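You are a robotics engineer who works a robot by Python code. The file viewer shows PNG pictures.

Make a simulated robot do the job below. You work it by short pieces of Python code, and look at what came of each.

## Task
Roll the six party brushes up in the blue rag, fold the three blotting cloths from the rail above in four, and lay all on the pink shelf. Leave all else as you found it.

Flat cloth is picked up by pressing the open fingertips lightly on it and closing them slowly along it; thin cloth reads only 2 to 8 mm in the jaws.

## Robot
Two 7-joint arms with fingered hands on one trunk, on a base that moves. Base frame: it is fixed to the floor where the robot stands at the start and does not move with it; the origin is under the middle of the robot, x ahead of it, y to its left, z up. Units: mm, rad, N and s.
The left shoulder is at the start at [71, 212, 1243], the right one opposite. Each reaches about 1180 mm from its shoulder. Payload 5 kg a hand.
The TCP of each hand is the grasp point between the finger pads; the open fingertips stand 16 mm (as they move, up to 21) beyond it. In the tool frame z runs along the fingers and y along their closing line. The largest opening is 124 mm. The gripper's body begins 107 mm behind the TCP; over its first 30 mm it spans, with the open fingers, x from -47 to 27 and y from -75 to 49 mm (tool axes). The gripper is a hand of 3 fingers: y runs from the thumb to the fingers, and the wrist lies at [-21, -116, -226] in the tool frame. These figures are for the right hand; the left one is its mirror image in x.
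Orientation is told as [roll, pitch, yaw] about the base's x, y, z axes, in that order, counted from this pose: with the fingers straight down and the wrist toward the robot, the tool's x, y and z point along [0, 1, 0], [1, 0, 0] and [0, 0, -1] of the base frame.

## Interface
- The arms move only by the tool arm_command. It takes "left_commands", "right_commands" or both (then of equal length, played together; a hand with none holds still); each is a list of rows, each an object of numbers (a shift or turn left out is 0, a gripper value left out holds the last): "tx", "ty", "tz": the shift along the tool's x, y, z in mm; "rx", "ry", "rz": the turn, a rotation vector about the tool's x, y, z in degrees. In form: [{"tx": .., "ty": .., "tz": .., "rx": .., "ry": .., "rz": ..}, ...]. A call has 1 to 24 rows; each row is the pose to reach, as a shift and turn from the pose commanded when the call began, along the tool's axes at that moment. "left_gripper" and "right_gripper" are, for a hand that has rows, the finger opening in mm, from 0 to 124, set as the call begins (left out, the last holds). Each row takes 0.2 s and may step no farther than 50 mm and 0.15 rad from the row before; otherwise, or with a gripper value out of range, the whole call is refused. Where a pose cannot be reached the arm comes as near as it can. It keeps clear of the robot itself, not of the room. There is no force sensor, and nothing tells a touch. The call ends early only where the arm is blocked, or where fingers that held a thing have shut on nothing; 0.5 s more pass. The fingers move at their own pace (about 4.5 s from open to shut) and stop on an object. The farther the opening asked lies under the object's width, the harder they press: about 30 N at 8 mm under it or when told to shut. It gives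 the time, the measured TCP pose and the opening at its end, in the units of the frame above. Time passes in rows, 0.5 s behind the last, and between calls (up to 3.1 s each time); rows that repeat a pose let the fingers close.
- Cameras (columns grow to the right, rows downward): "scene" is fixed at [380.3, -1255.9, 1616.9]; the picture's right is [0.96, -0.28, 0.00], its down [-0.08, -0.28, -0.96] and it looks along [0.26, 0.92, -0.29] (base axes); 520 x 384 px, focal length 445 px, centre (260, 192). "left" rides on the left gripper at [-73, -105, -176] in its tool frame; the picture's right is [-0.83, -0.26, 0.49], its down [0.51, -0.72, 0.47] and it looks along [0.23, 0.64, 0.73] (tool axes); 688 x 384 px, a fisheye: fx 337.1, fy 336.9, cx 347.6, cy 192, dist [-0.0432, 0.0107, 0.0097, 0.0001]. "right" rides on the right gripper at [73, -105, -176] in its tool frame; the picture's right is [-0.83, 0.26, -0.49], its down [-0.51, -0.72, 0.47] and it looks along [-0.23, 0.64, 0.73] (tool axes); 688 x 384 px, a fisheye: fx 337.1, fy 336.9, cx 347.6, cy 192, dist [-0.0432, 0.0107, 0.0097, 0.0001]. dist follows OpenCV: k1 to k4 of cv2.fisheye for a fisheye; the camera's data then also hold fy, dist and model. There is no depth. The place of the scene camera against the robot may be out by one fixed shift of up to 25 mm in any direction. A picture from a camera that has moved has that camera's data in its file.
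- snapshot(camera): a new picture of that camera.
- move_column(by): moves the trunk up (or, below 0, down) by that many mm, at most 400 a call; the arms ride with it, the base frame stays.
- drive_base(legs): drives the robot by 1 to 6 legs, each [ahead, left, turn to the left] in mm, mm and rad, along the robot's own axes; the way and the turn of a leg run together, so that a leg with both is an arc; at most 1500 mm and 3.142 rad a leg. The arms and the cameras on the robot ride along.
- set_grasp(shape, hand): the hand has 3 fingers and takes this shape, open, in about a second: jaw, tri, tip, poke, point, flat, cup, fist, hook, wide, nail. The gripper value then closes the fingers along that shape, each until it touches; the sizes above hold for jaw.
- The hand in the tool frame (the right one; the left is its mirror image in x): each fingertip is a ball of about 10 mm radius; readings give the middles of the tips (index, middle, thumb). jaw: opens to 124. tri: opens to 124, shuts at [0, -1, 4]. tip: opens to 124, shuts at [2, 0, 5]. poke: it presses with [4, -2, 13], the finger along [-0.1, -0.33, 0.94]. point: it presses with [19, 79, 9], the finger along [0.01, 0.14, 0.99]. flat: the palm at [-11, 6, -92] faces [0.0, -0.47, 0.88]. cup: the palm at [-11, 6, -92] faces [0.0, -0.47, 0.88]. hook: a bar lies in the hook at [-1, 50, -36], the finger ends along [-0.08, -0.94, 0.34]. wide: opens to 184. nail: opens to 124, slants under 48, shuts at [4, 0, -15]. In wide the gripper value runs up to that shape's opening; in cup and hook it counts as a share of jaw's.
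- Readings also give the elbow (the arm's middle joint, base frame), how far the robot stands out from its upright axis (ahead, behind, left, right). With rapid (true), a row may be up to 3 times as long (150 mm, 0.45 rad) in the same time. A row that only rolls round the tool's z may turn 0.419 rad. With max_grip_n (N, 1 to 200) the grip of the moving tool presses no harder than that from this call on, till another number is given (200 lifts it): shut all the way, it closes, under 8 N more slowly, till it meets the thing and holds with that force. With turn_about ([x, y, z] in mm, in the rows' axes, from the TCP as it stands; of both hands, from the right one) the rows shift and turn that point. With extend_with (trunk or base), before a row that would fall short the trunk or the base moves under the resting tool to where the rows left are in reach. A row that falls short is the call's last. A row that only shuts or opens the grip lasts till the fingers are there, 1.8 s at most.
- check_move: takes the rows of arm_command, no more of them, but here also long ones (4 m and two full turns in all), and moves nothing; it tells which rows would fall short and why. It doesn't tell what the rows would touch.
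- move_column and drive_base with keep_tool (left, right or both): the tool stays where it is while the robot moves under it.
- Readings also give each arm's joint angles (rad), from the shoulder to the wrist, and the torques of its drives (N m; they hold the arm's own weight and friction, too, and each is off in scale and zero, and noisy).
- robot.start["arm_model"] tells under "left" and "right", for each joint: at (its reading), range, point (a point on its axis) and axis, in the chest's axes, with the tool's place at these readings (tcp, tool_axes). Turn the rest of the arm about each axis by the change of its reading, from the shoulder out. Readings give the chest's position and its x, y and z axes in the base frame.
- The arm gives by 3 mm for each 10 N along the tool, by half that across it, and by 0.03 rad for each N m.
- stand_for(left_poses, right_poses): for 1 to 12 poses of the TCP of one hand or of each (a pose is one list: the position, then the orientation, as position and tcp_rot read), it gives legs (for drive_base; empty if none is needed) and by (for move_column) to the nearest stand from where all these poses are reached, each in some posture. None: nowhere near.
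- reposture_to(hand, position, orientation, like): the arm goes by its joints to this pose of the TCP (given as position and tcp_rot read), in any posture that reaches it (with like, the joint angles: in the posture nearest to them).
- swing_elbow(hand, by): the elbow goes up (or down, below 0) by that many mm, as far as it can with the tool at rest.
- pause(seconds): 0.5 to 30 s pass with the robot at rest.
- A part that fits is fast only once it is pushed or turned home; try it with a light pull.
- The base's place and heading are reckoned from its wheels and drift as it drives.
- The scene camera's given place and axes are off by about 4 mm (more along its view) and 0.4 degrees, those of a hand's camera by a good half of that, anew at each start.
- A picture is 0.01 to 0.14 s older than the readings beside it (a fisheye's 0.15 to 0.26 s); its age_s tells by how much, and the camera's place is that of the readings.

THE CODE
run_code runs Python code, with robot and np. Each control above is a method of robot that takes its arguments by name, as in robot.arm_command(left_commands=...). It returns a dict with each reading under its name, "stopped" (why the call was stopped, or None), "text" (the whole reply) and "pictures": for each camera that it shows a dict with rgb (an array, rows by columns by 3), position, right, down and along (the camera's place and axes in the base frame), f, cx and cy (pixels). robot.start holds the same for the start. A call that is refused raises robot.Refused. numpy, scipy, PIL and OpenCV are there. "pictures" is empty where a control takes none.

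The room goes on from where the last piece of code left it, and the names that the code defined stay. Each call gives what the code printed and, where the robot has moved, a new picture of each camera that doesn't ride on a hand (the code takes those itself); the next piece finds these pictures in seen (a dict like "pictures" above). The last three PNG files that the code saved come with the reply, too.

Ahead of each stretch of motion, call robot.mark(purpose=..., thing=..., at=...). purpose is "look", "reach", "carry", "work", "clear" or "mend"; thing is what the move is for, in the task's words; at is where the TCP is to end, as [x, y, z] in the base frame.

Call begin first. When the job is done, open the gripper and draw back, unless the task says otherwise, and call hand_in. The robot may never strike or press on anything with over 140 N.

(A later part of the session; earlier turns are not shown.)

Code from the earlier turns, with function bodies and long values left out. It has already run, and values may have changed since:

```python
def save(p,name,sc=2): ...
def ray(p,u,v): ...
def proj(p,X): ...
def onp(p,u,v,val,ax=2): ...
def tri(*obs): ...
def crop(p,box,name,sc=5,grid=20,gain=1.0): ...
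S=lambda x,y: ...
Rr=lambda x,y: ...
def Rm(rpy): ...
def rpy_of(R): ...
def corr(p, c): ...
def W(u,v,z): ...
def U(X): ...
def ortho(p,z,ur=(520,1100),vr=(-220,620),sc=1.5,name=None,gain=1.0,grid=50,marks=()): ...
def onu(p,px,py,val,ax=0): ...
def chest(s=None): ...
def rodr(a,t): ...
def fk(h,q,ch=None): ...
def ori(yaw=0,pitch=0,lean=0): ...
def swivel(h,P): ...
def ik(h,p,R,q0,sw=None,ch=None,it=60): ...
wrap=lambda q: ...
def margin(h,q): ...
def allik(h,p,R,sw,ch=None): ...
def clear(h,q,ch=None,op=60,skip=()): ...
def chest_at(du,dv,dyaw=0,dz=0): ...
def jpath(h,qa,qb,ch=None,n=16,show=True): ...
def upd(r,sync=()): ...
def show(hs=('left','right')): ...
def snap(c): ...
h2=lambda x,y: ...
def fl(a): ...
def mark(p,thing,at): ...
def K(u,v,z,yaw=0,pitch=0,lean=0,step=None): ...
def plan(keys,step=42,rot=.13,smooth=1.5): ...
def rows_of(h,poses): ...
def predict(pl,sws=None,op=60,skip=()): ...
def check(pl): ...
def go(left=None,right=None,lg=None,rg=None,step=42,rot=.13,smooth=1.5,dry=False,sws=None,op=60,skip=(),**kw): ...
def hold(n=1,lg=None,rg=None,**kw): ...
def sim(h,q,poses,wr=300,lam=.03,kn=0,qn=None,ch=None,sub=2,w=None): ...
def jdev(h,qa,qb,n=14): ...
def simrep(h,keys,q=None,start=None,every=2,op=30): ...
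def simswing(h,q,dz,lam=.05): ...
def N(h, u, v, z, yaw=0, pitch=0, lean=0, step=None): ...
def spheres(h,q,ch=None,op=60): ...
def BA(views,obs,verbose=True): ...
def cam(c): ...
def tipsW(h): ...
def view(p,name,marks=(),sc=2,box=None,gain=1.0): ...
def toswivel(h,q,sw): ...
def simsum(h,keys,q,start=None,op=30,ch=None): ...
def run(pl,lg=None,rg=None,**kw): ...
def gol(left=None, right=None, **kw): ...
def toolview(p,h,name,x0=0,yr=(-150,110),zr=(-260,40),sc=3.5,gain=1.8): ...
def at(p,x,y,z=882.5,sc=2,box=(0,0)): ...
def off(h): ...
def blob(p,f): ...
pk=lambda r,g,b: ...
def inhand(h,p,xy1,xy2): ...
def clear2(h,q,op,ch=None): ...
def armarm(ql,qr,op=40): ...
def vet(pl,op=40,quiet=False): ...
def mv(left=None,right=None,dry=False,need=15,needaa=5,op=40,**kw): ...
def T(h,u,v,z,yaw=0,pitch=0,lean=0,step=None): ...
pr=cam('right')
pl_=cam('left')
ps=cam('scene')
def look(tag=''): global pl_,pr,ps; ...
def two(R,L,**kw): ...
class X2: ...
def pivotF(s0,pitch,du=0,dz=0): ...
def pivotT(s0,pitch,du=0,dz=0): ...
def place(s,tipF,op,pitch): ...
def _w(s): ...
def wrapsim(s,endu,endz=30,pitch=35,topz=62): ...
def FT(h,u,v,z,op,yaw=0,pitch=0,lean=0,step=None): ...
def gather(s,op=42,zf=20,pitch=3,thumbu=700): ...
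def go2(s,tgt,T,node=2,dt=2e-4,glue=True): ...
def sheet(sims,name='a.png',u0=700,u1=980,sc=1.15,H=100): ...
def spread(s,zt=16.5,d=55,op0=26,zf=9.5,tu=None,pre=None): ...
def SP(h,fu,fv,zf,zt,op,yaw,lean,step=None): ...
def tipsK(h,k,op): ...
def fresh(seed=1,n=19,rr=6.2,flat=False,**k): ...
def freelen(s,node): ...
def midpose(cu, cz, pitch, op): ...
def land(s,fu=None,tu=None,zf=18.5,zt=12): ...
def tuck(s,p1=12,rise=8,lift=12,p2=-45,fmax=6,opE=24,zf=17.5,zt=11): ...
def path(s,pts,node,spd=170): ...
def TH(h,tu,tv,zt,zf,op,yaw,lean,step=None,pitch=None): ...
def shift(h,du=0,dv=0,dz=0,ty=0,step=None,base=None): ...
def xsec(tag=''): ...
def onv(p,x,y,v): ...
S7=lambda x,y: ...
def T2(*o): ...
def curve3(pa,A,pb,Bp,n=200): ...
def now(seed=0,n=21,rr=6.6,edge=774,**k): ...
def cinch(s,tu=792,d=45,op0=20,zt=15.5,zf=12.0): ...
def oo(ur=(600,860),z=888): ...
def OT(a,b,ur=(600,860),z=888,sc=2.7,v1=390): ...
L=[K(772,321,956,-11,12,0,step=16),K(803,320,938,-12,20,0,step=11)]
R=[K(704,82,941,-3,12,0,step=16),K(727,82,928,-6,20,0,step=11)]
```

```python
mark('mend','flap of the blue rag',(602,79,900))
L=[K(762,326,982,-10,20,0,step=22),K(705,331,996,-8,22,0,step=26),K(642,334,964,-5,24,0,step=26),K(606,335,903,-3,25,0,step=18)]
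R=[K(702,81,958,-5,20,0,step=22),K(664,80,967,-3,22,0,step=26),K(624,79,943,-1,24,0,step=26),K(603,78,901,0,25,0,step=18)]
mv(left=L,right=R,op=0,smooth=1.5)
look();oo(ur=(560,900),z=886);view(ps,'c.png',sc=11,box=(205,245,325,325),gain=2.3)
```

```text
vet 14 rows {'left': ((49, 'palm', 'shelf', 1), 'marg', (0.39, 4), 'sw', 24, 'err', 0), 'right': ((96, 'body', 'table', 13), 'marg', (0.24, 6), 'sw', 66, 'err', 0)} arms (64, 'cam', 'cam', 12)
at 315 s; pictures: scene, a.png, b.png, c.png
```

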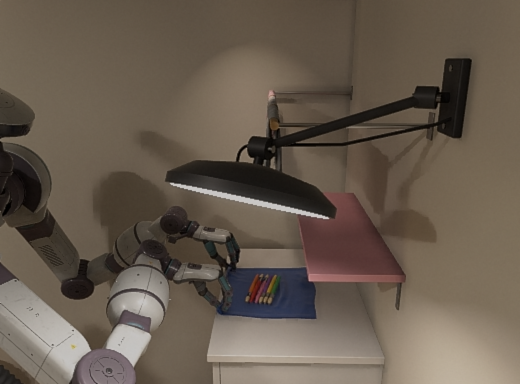

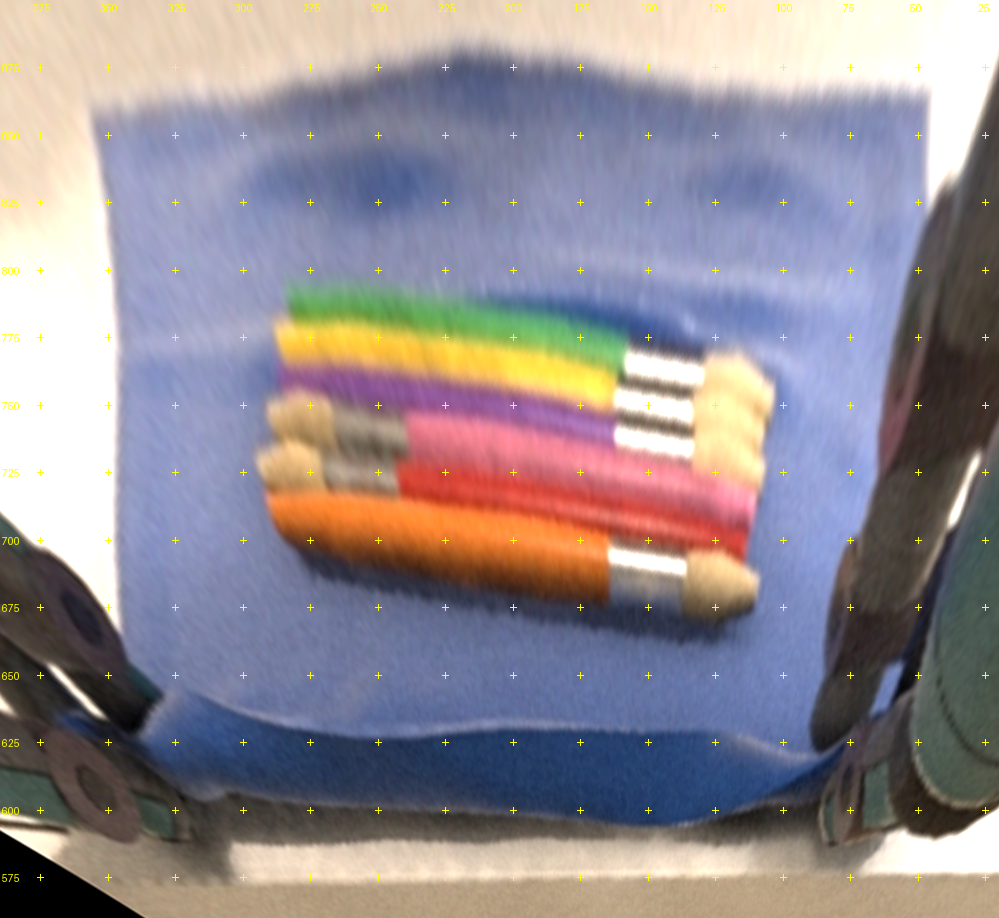

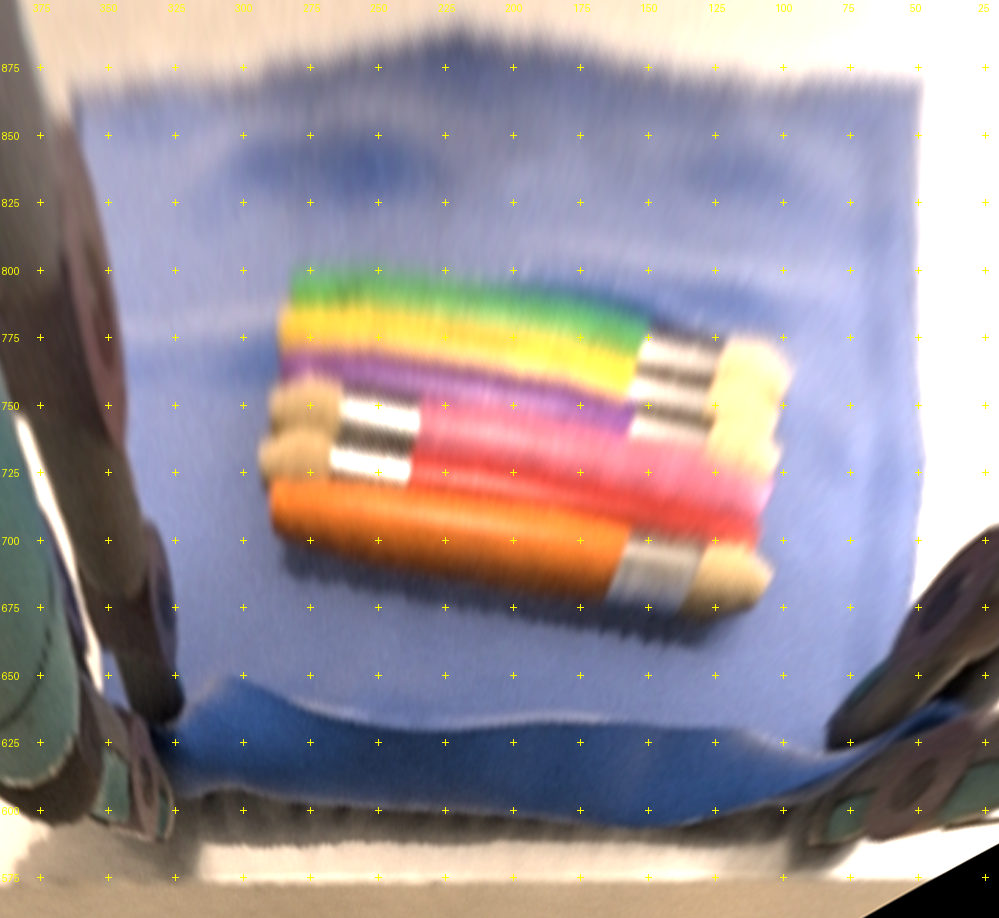

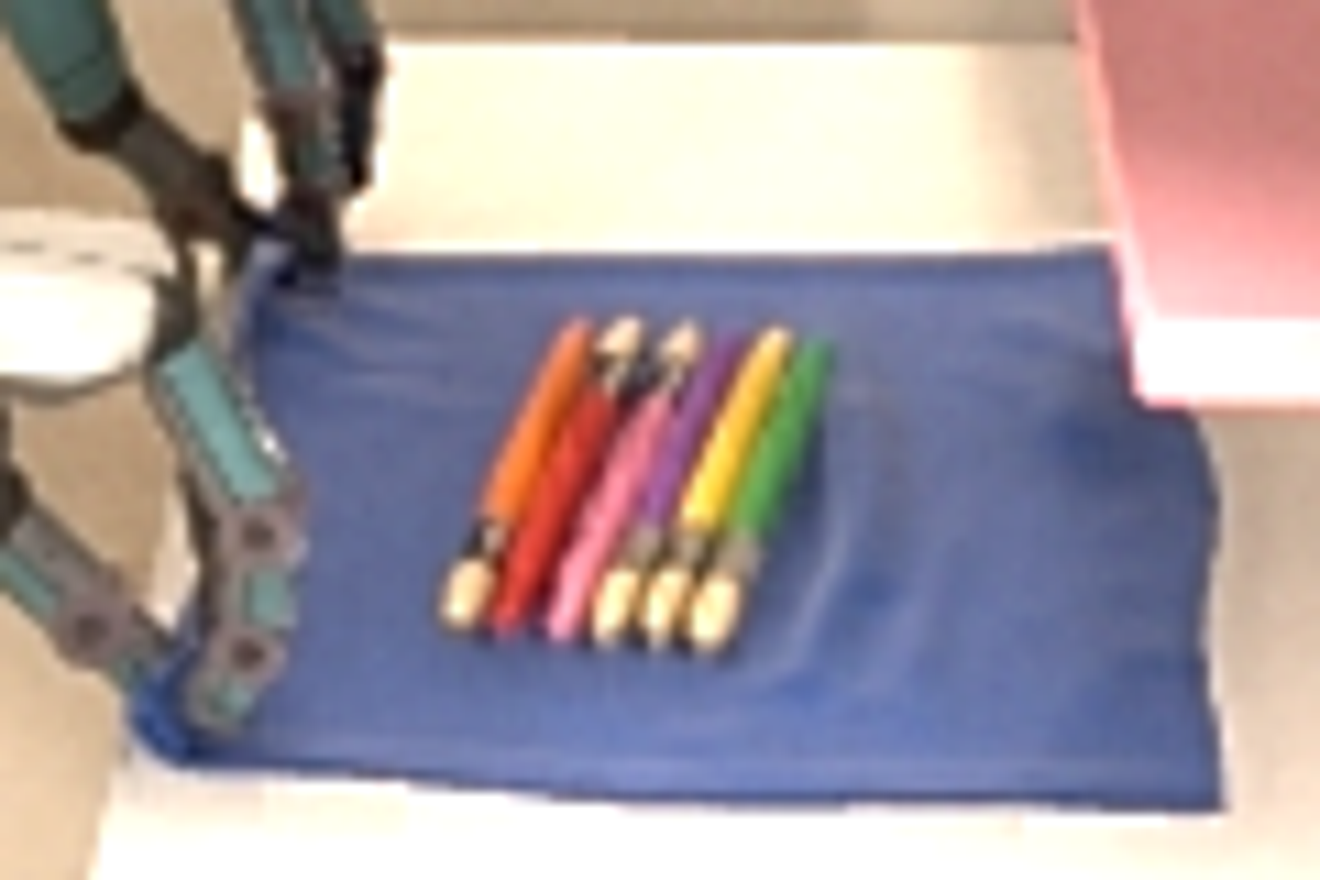

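```python
mark('work','party brushes on the blue rag',(712,80,996))
L=[K(625,335,955,-4,22,0,step=26),K(672,333,998,-6,20,0,step=22),K(730,332,1016,-7,20,0,step=12)]
R=[K(620,78,945,0,22,0,step=26),K(660,79,980,0,20,0,step=22),K(712,80,997,0,20,0,step=12)]
mv(left=L,right=R,op=0,smooth=1.5)
look();view(ps,'c.png',sc=14,box=(222,245,312,325),gain=2.3)
```

```text
vet 12 rows {'left': ((74, 'elbow', 'leftwall', 5), 'marg', (0.4, 4), 'sw', 23, 'err', 0), 'right': ((100, 'knuckle', 'shelf', 11), 'marg', (0.25, 6), 'sw', 65, 'err', 0)} arms (64, 'cam', 'cam', 0)
at 318 s; pictures: scene, a.png, b.png, c.png
```

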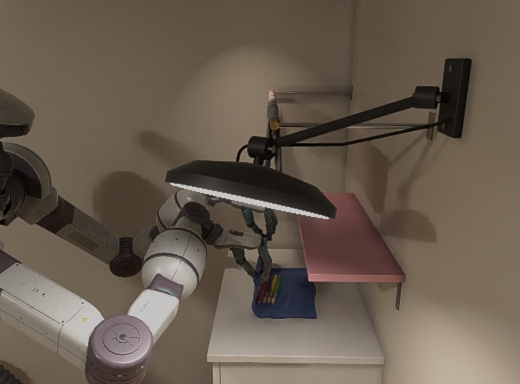

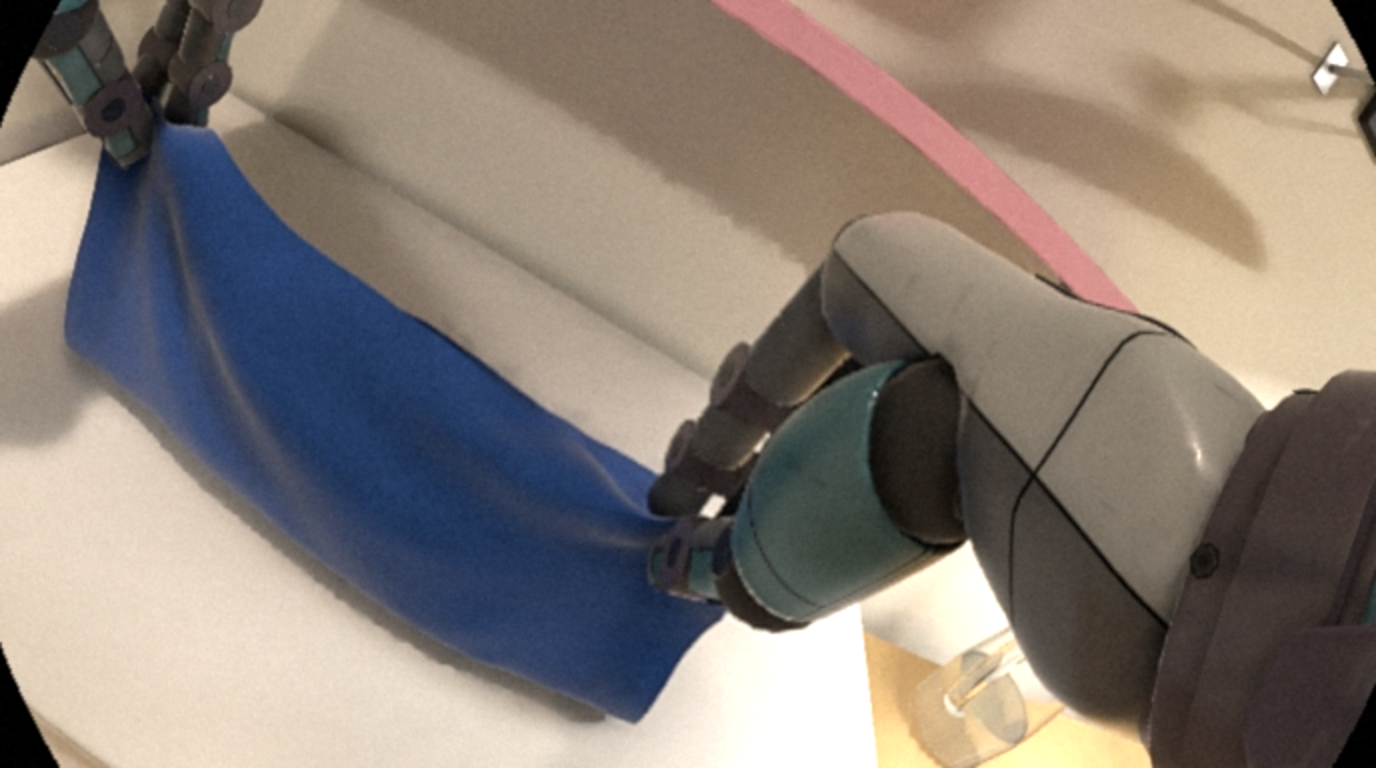

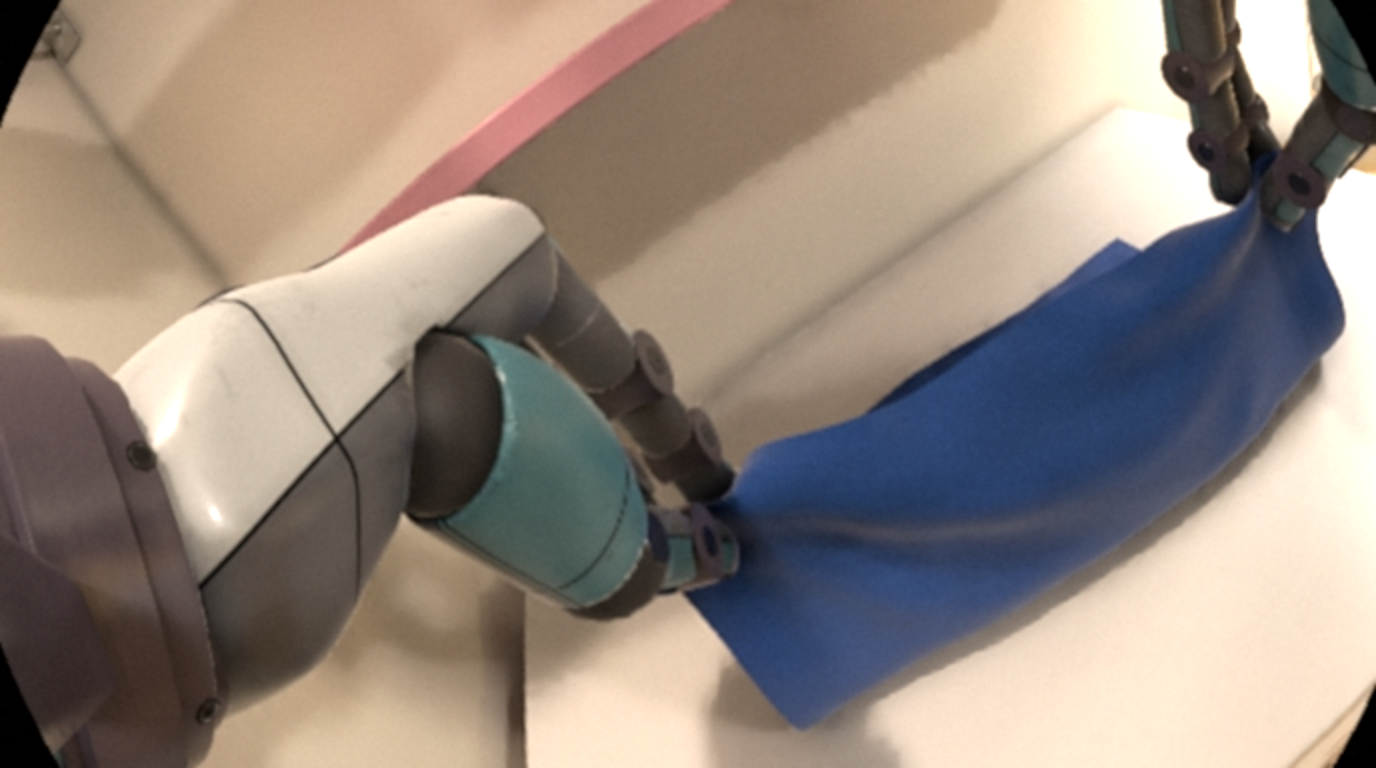

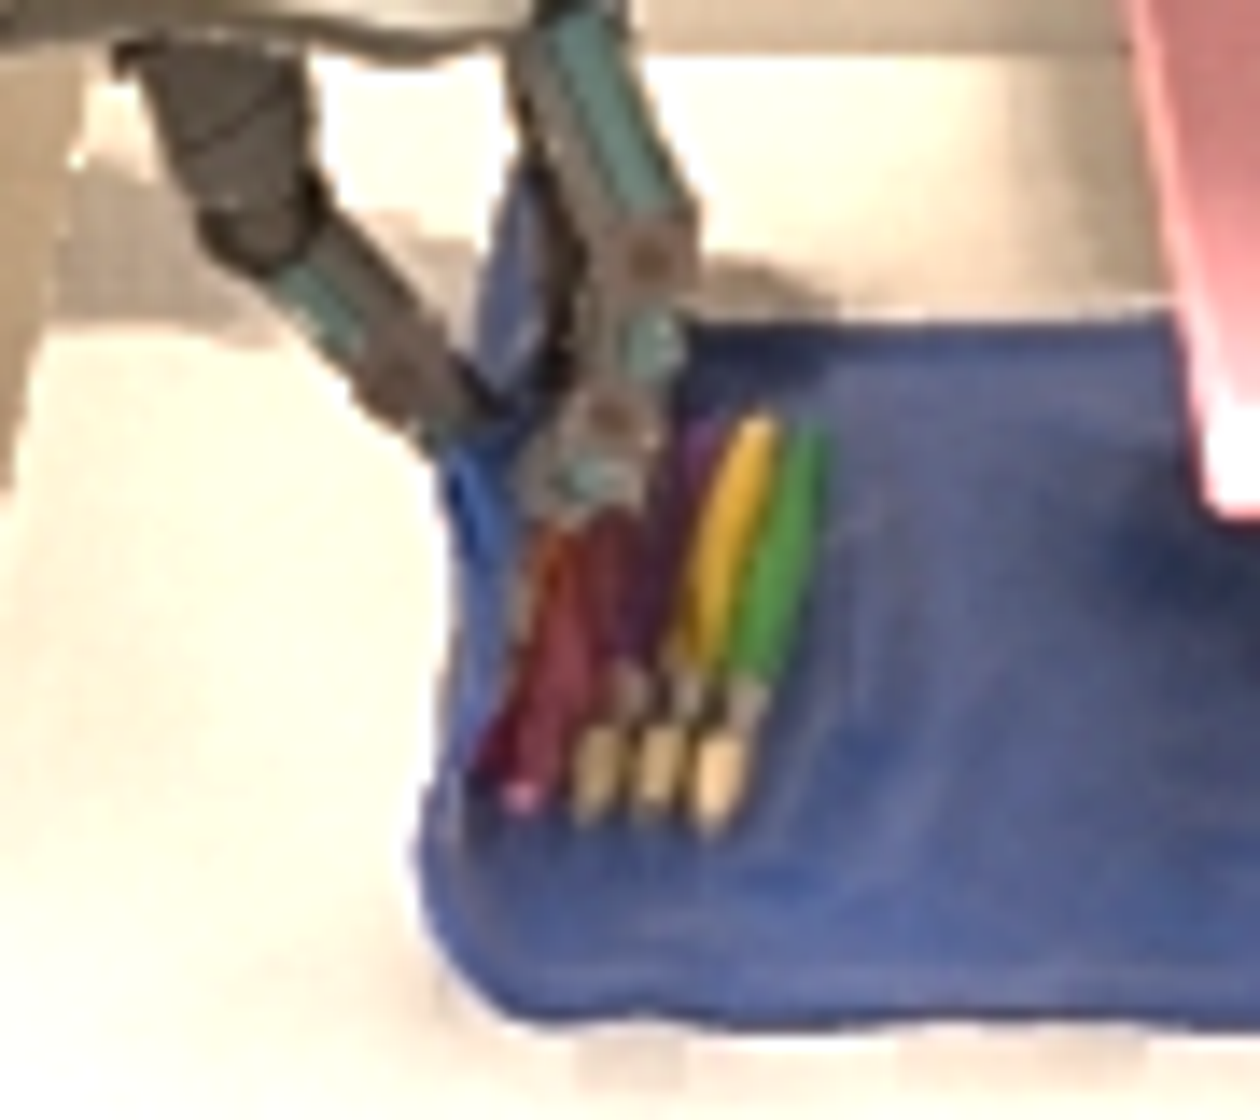

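```python
mark('work','party brushes on the blue rag',(754,80,1007))
mv(left=[K(774,332,1024,-7,20,0,step=9)],right=[K(754,80,1007,0,20,0,step=9)],op=0,smooth=1.)
look();view(ps,'c.png',sc=16,box=(232,245,312,325),gain=2.6)
```

```text
vet 6 rows {'left': ((33, 'knuckle', 'shelf', 5), 'marg', (0.65, 6), 'sw', 21, 'err', 0), 'right': ((59, 'knuckle', 'shelf', 5), 'marg', (0.36, 6), 'sw', 66, 'err', 0)} arms (72, 'cam', 'cam', 0)
at 320 s; pictures: scene, a.png, b.png, c.png
```

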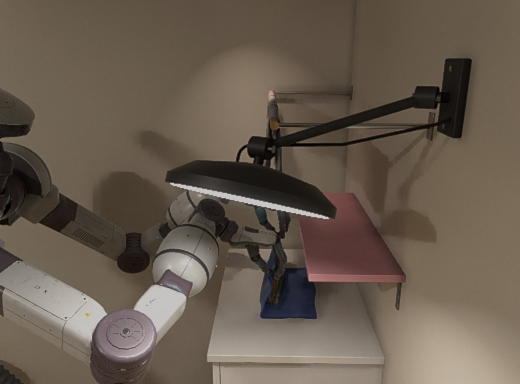

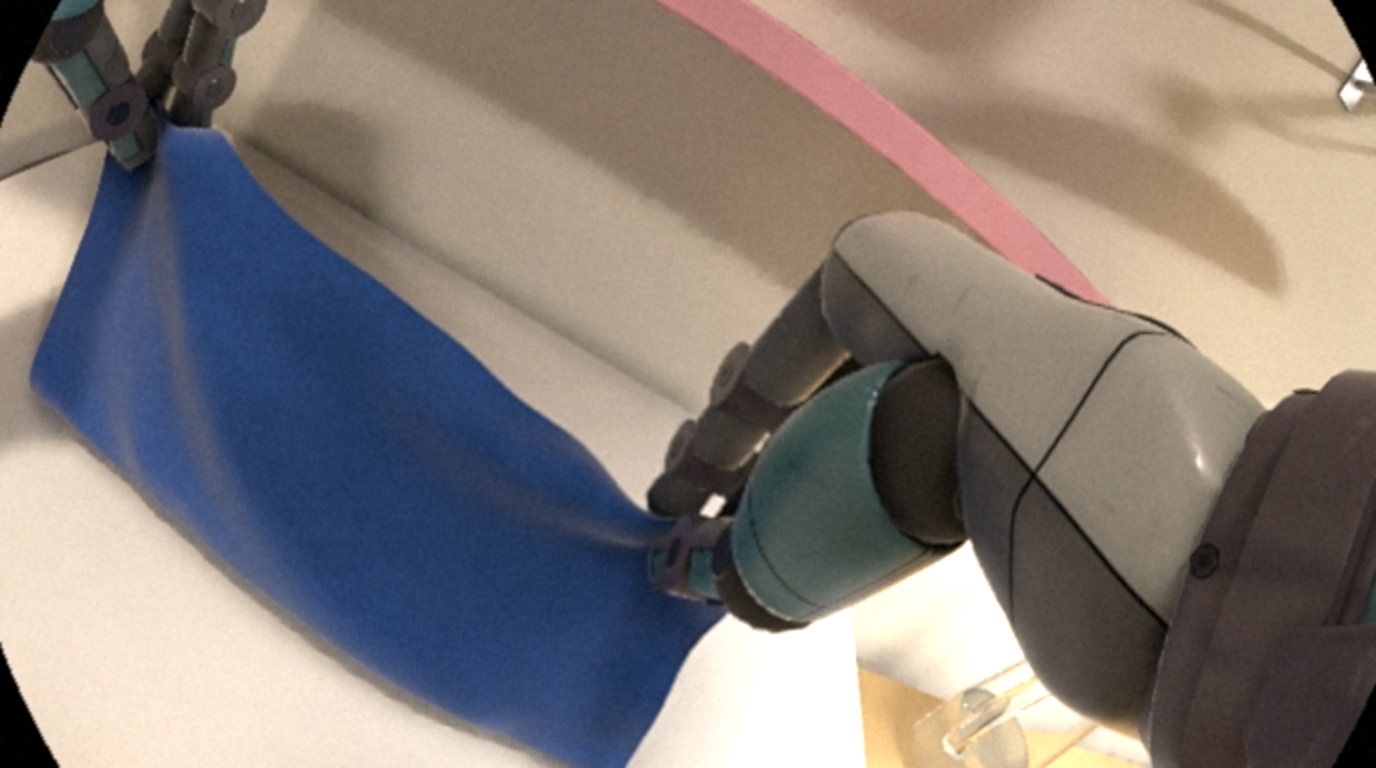

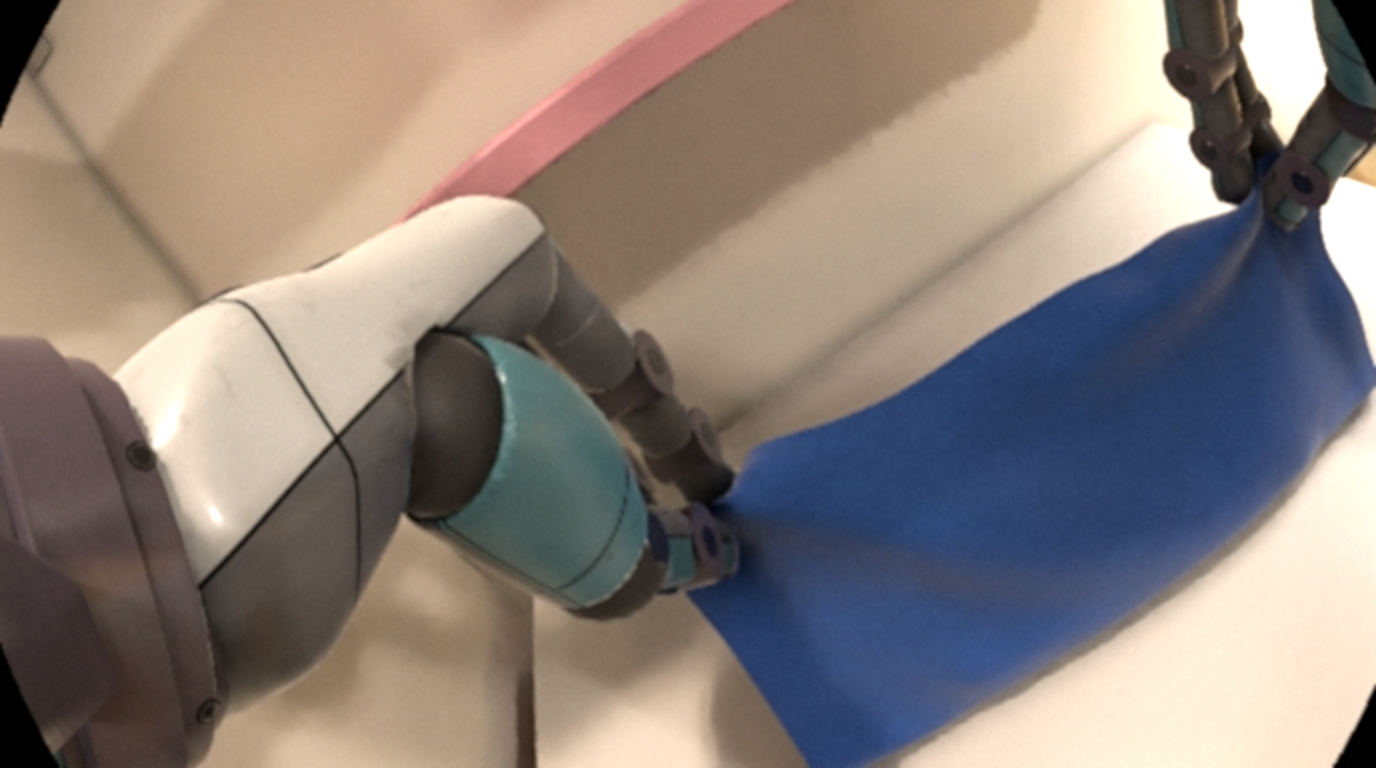

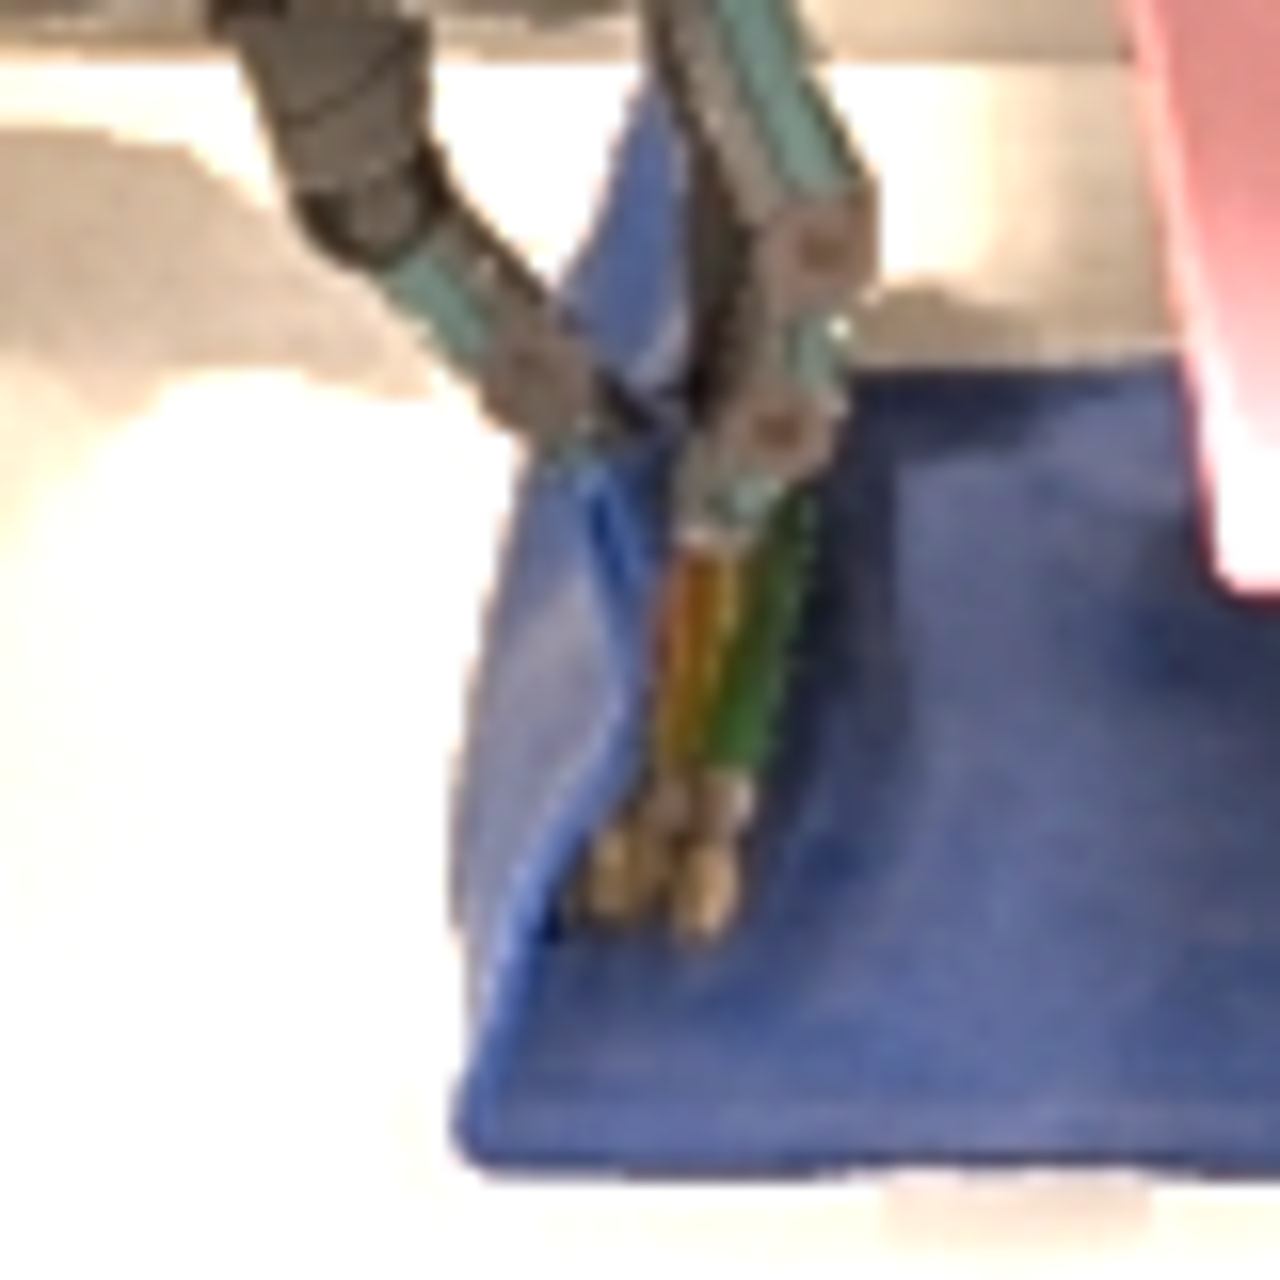

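```python
mark('work','flap of the blue rag',(606,79,900))
L=[K(735,332,1018,-7,20,0,step=12),K(680,333,995,-6,21,0,step=18),K(632,334,955,-4,23,0,step=26),K(609,335,903,-3,25,0,step=20)]
R=[K(716,80,1000,0,20,0,step=12),K(666,79,979,0,21,0,step=18),K(626,78,944,0,23,0,step=26),K(606,78,901,0,25,0,step=20)]
mv(left=L,right=R,op=0,smooth=1.5)
look();oo(ur=(560,900),z=886);view(ps,'c.png',sc=11,box=(205,245,325,325),gain=2.3)
```

```text
vet 14 rows {'left': ((36, 'knuckle', 'shelf', 0), 'marg', (0.4, 4), 'sw', 24, 'err', 0), 'right': ((63, 'knuckle', 'shelf', 0), 'marg', (0.26, 6), 'sw', 66, 'err', 0)} arms (64, 'cam', 'cam', 12)
at 323 s; pictures: scene, a.png, b.png, c.png
```

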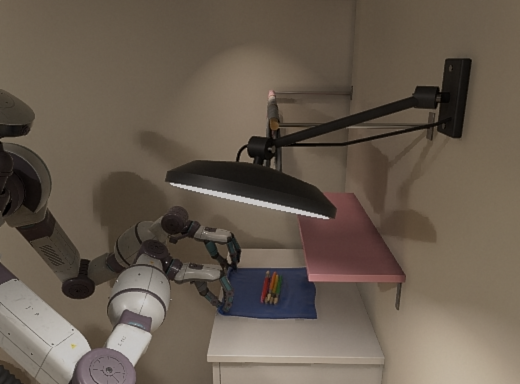

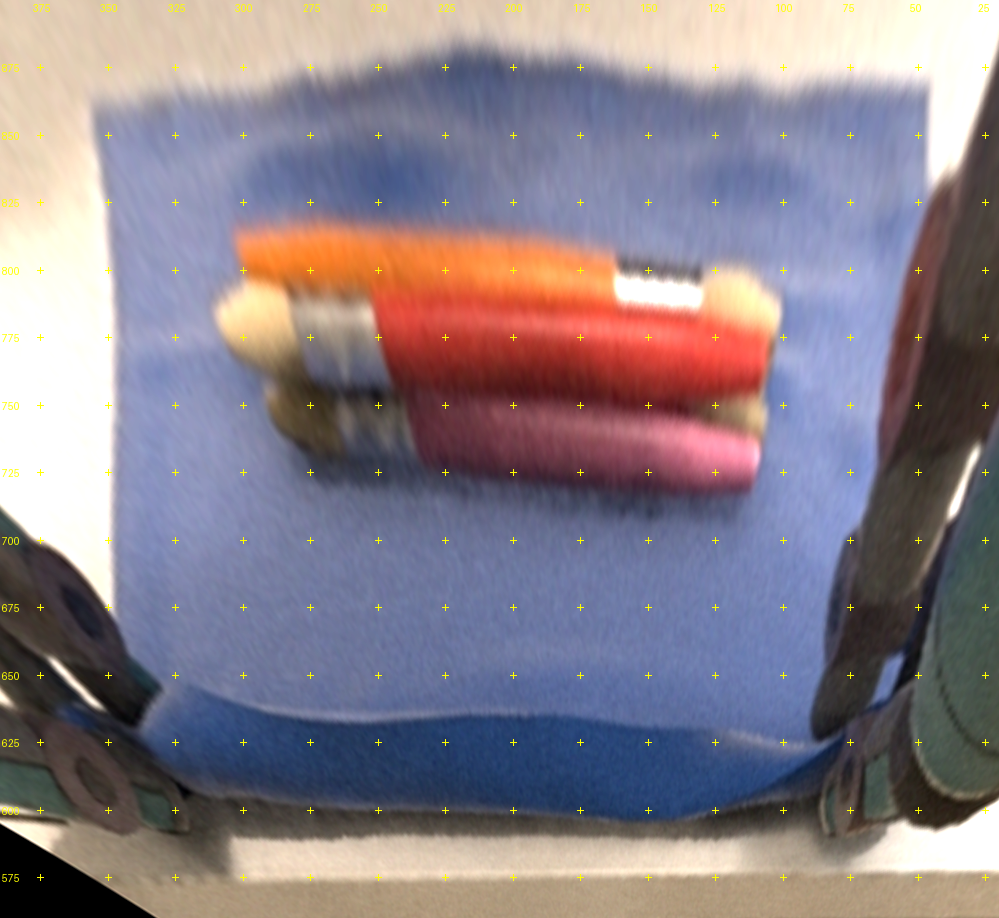

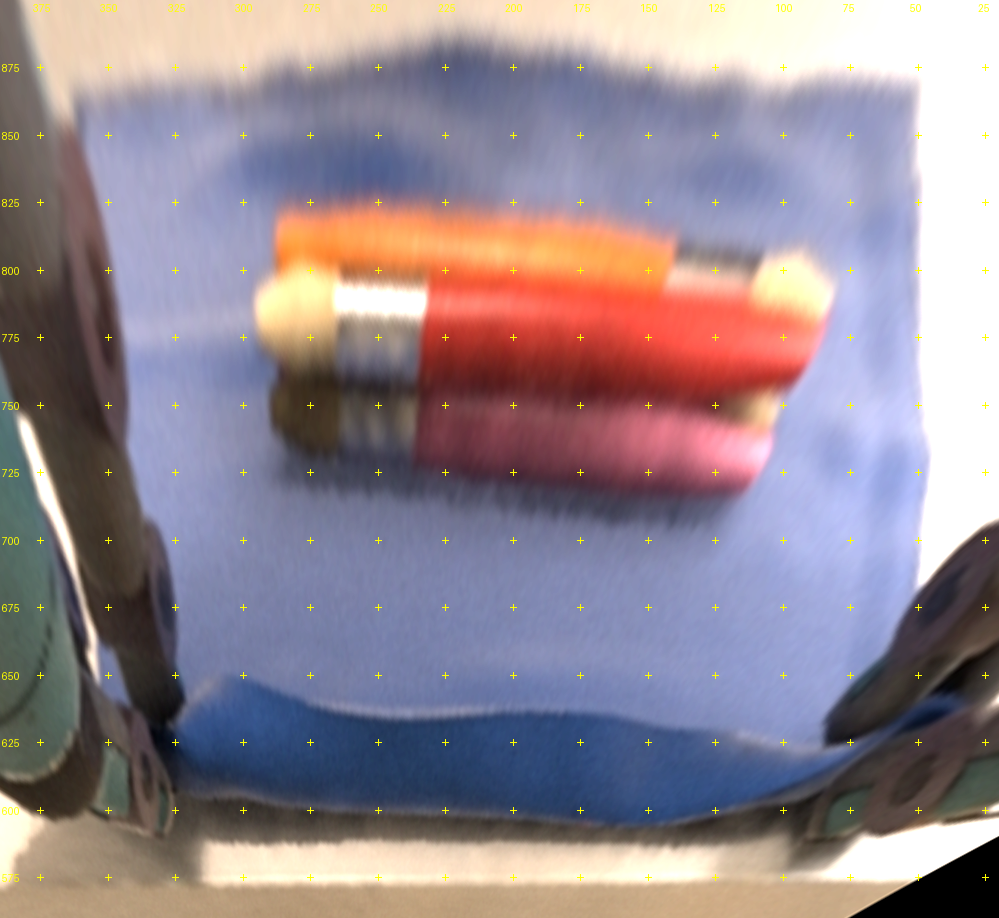

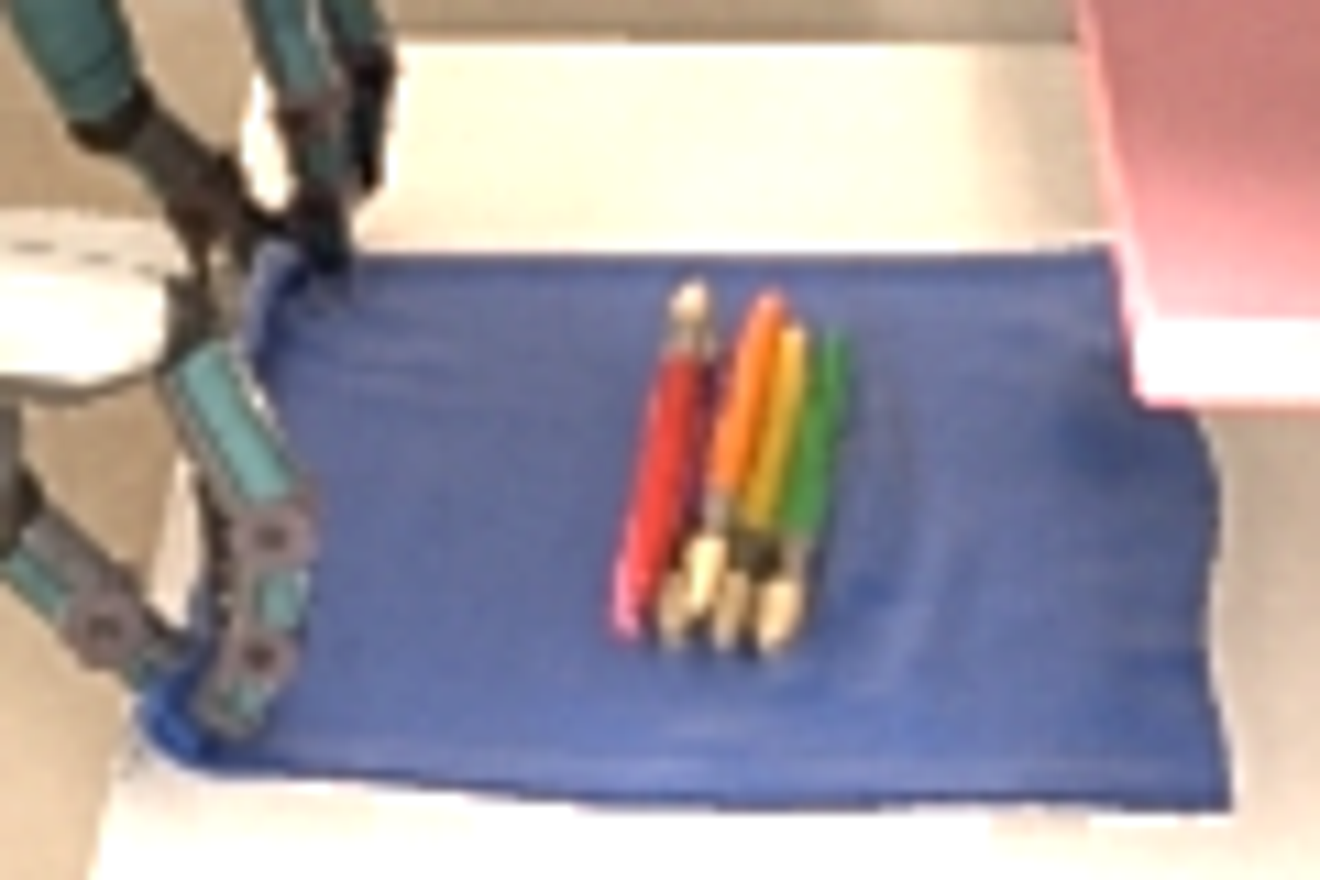

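```python
mark('reach','far edge of the blue rag',(848,124,912))
Lp=TH('left',812,292,891.3+18,888.7+18+3,52,-9,4,step=22);Rp=TH('right',812,120,889.3+18,886.7+18+3,52,7,-4,step=22)
L=[shift('left',1,0,4,step=2),shift('left',6,0,40,step=16),K(720,312,962,-7,14,2),K(815,292,944,-9,7,4),Lp]
R=[shift('right',1,0,4,step=2),shift('right',6,0,40,step=16),K(720,100,962,4,14,-2),K(815,120,942,7,7,-4),Rp]
mv(left=L,right=R,op=52,step=42,lg=52,rg=52)
look();oo(ur=(680,960),z=881);view(ps,'c.png',sc=11,box=(205,245,325,325),gain=2.3)
```

```text
vet 13 rows {'left': ((33, 'palm', 'shelf', 9), 'marg', (0.39, 4), 'sw', 21, 'err', 0), 'right': ((34, 'palm', 'shelf', 9), 'marg', (0.25, 6), 'sw', 63, 'err', 0)} arms (18, 'cam', 'cam', 12)
at 327 s; pictures: scene, a.png, b.png, c.png
```

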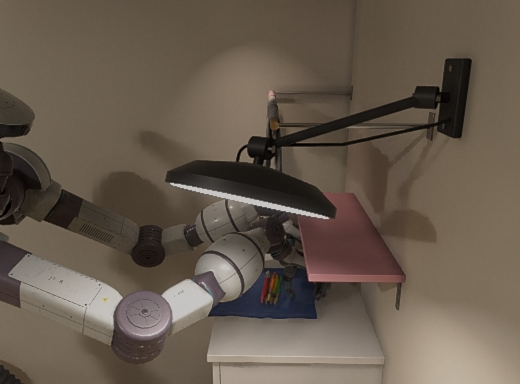

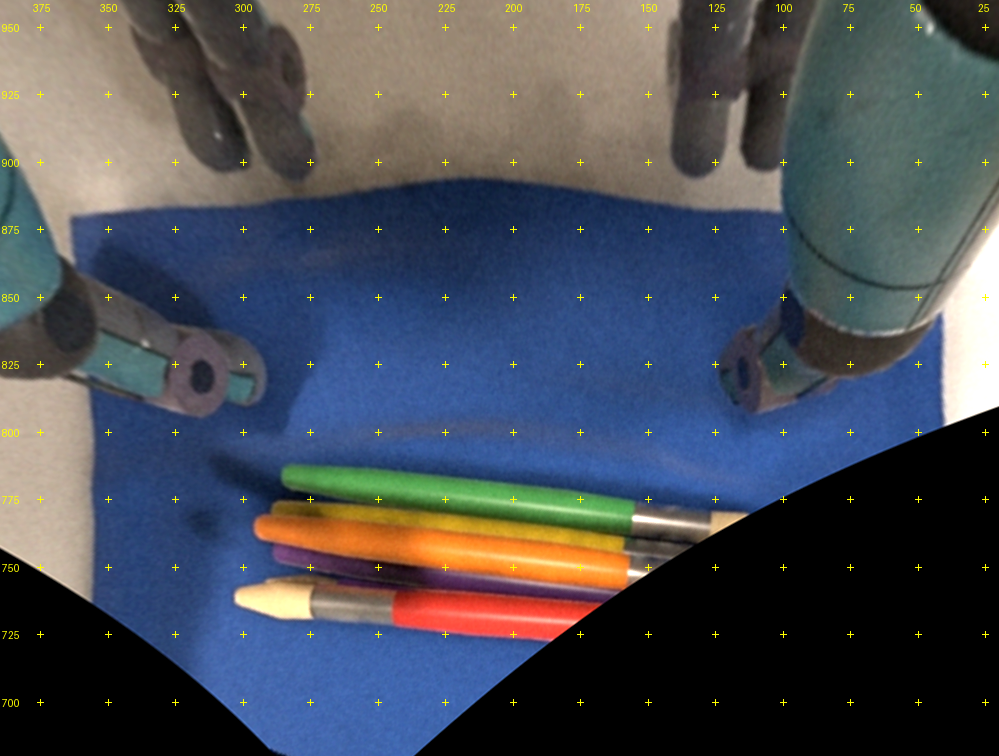

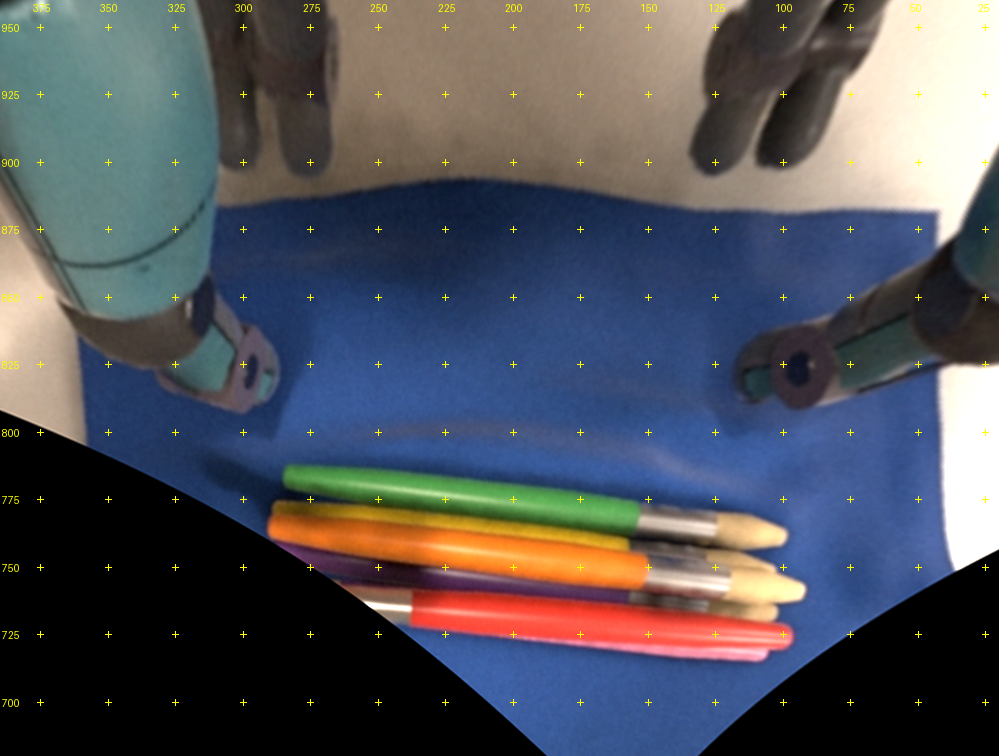

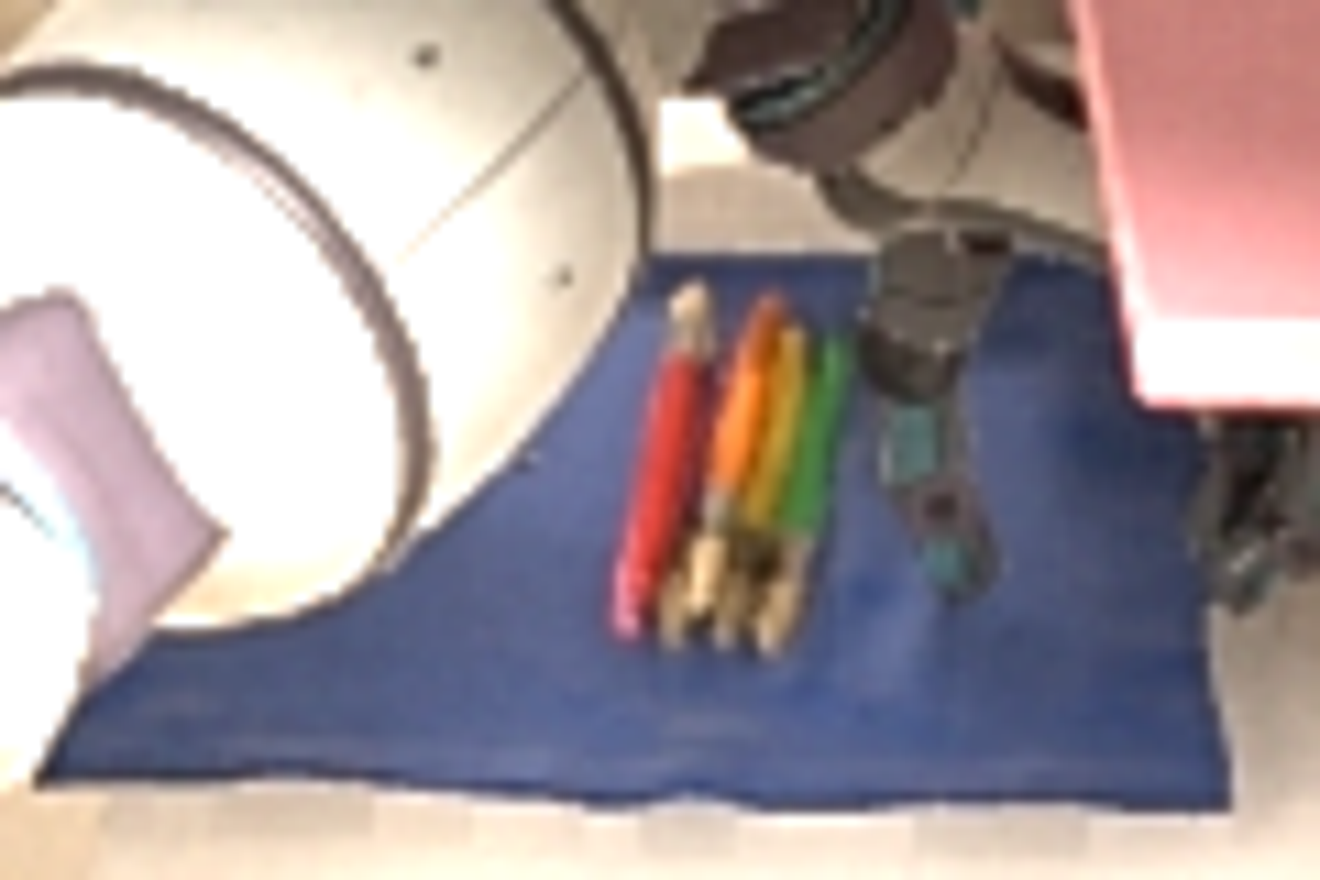

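```python
Lp=TH('left',821.5,292,891.3,888.7,52,-9,4,step=7);Rp=TH('right',819.5,120,889.3,886.7,52,7,-4,step=7)
La=(Lp[0]+[0,0,8],Lp[1],14);Ra=(Rp[0]+[0,0,8],Rp[1],14)
mv(left=[La,Lp],right=[Ra,Rp],op=52,smooth=.8)
mark('work','far edge of the blue rag',(832,122,892))
def pinch(hs,ty=-22,extra=3,**k):
    pl=plan({h:[shift(h,ty=ty,step=2.5)] for h in hs},smooth=.3)
    for h in pl: pl[h]+=[pl[h][-1]]*extra
    return run(pl,lg=0 if 'left' in hs else None,rg=0 if 'right' in hs else None,max_grip_n=20,**k)
pinch(('left','right'))
look();print(tipsW('left'),tipsW('right'))
L=[K(830,288,921,-9,8,4,step=14),K(808,288,946,-9,20,4,step=14),K(782,288,952,-9,33,4,step=12),K(752,287,933,-9,45,4,step=10)]
R=[K(829,121,924,7,8,-4,step=16),K(800,121,959,7,20,-4,step=16),K(760,121,966,7,33,-4,step=16),K(716,122,933,7,45,-4,step=14)]
pl,Q=mv(left=L,right=R,op=0,smooth=1.5,dry=True)
```

```text
vet 4 rows {'left': ((28, 'flange', 'shelf', 1), 'marg', (0.61, 2), 'sw', 22, 'err', 0), 'right': ((18, 'wrist', 'shelf', 2), 'marg', (0.72, 2), 'sw', 62, 'err', 0)} arms (16, 'cam', 'cam', 1)
 off left [-0.2 -0.1  1.6]
 off right [-0.1 -0.2  1.9]
 off right [-1.1  0.8  2. ]
[[846.05122673 279.10755285 890.81962324]
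 [848.23446445 303.69211771 890.15430856]
 [825.82599697 288.62287546 892.56854201]] [[841.62638828 131.79448286 889.95555573]
 [841.27381147 106.89164161 887.31658107]
 [821.33137731 120.76286266 890.43082996]]
 vet 13 rows {'left': ((42, 'palm', 'shelf', 4), 'marg', (0.64, 2), 'sw', 20, 'err', 0), 'right': ((36, 'palm', 'shelf', 4), 'marg', (0.58, 4), 'sw', 65, 'err', 0)} arms (23, 'cam', 'cam', 0)
 check: every row is in reach
left fingertips at the last pose, as now bent (base frame): [[810.0, 39.0, 938.0], [820.0, 62.0, 936.0], [798.0, 52.0, 925.0]]
right fingertips at the last pose, as now bent (base frame): [[732.0, -88.0, 936.0], [727.0, -111.0, 932.0], [715.0, -93.0, 922.0]]
at 333 s; pictures: scene, a.png, b.png, c.png
```

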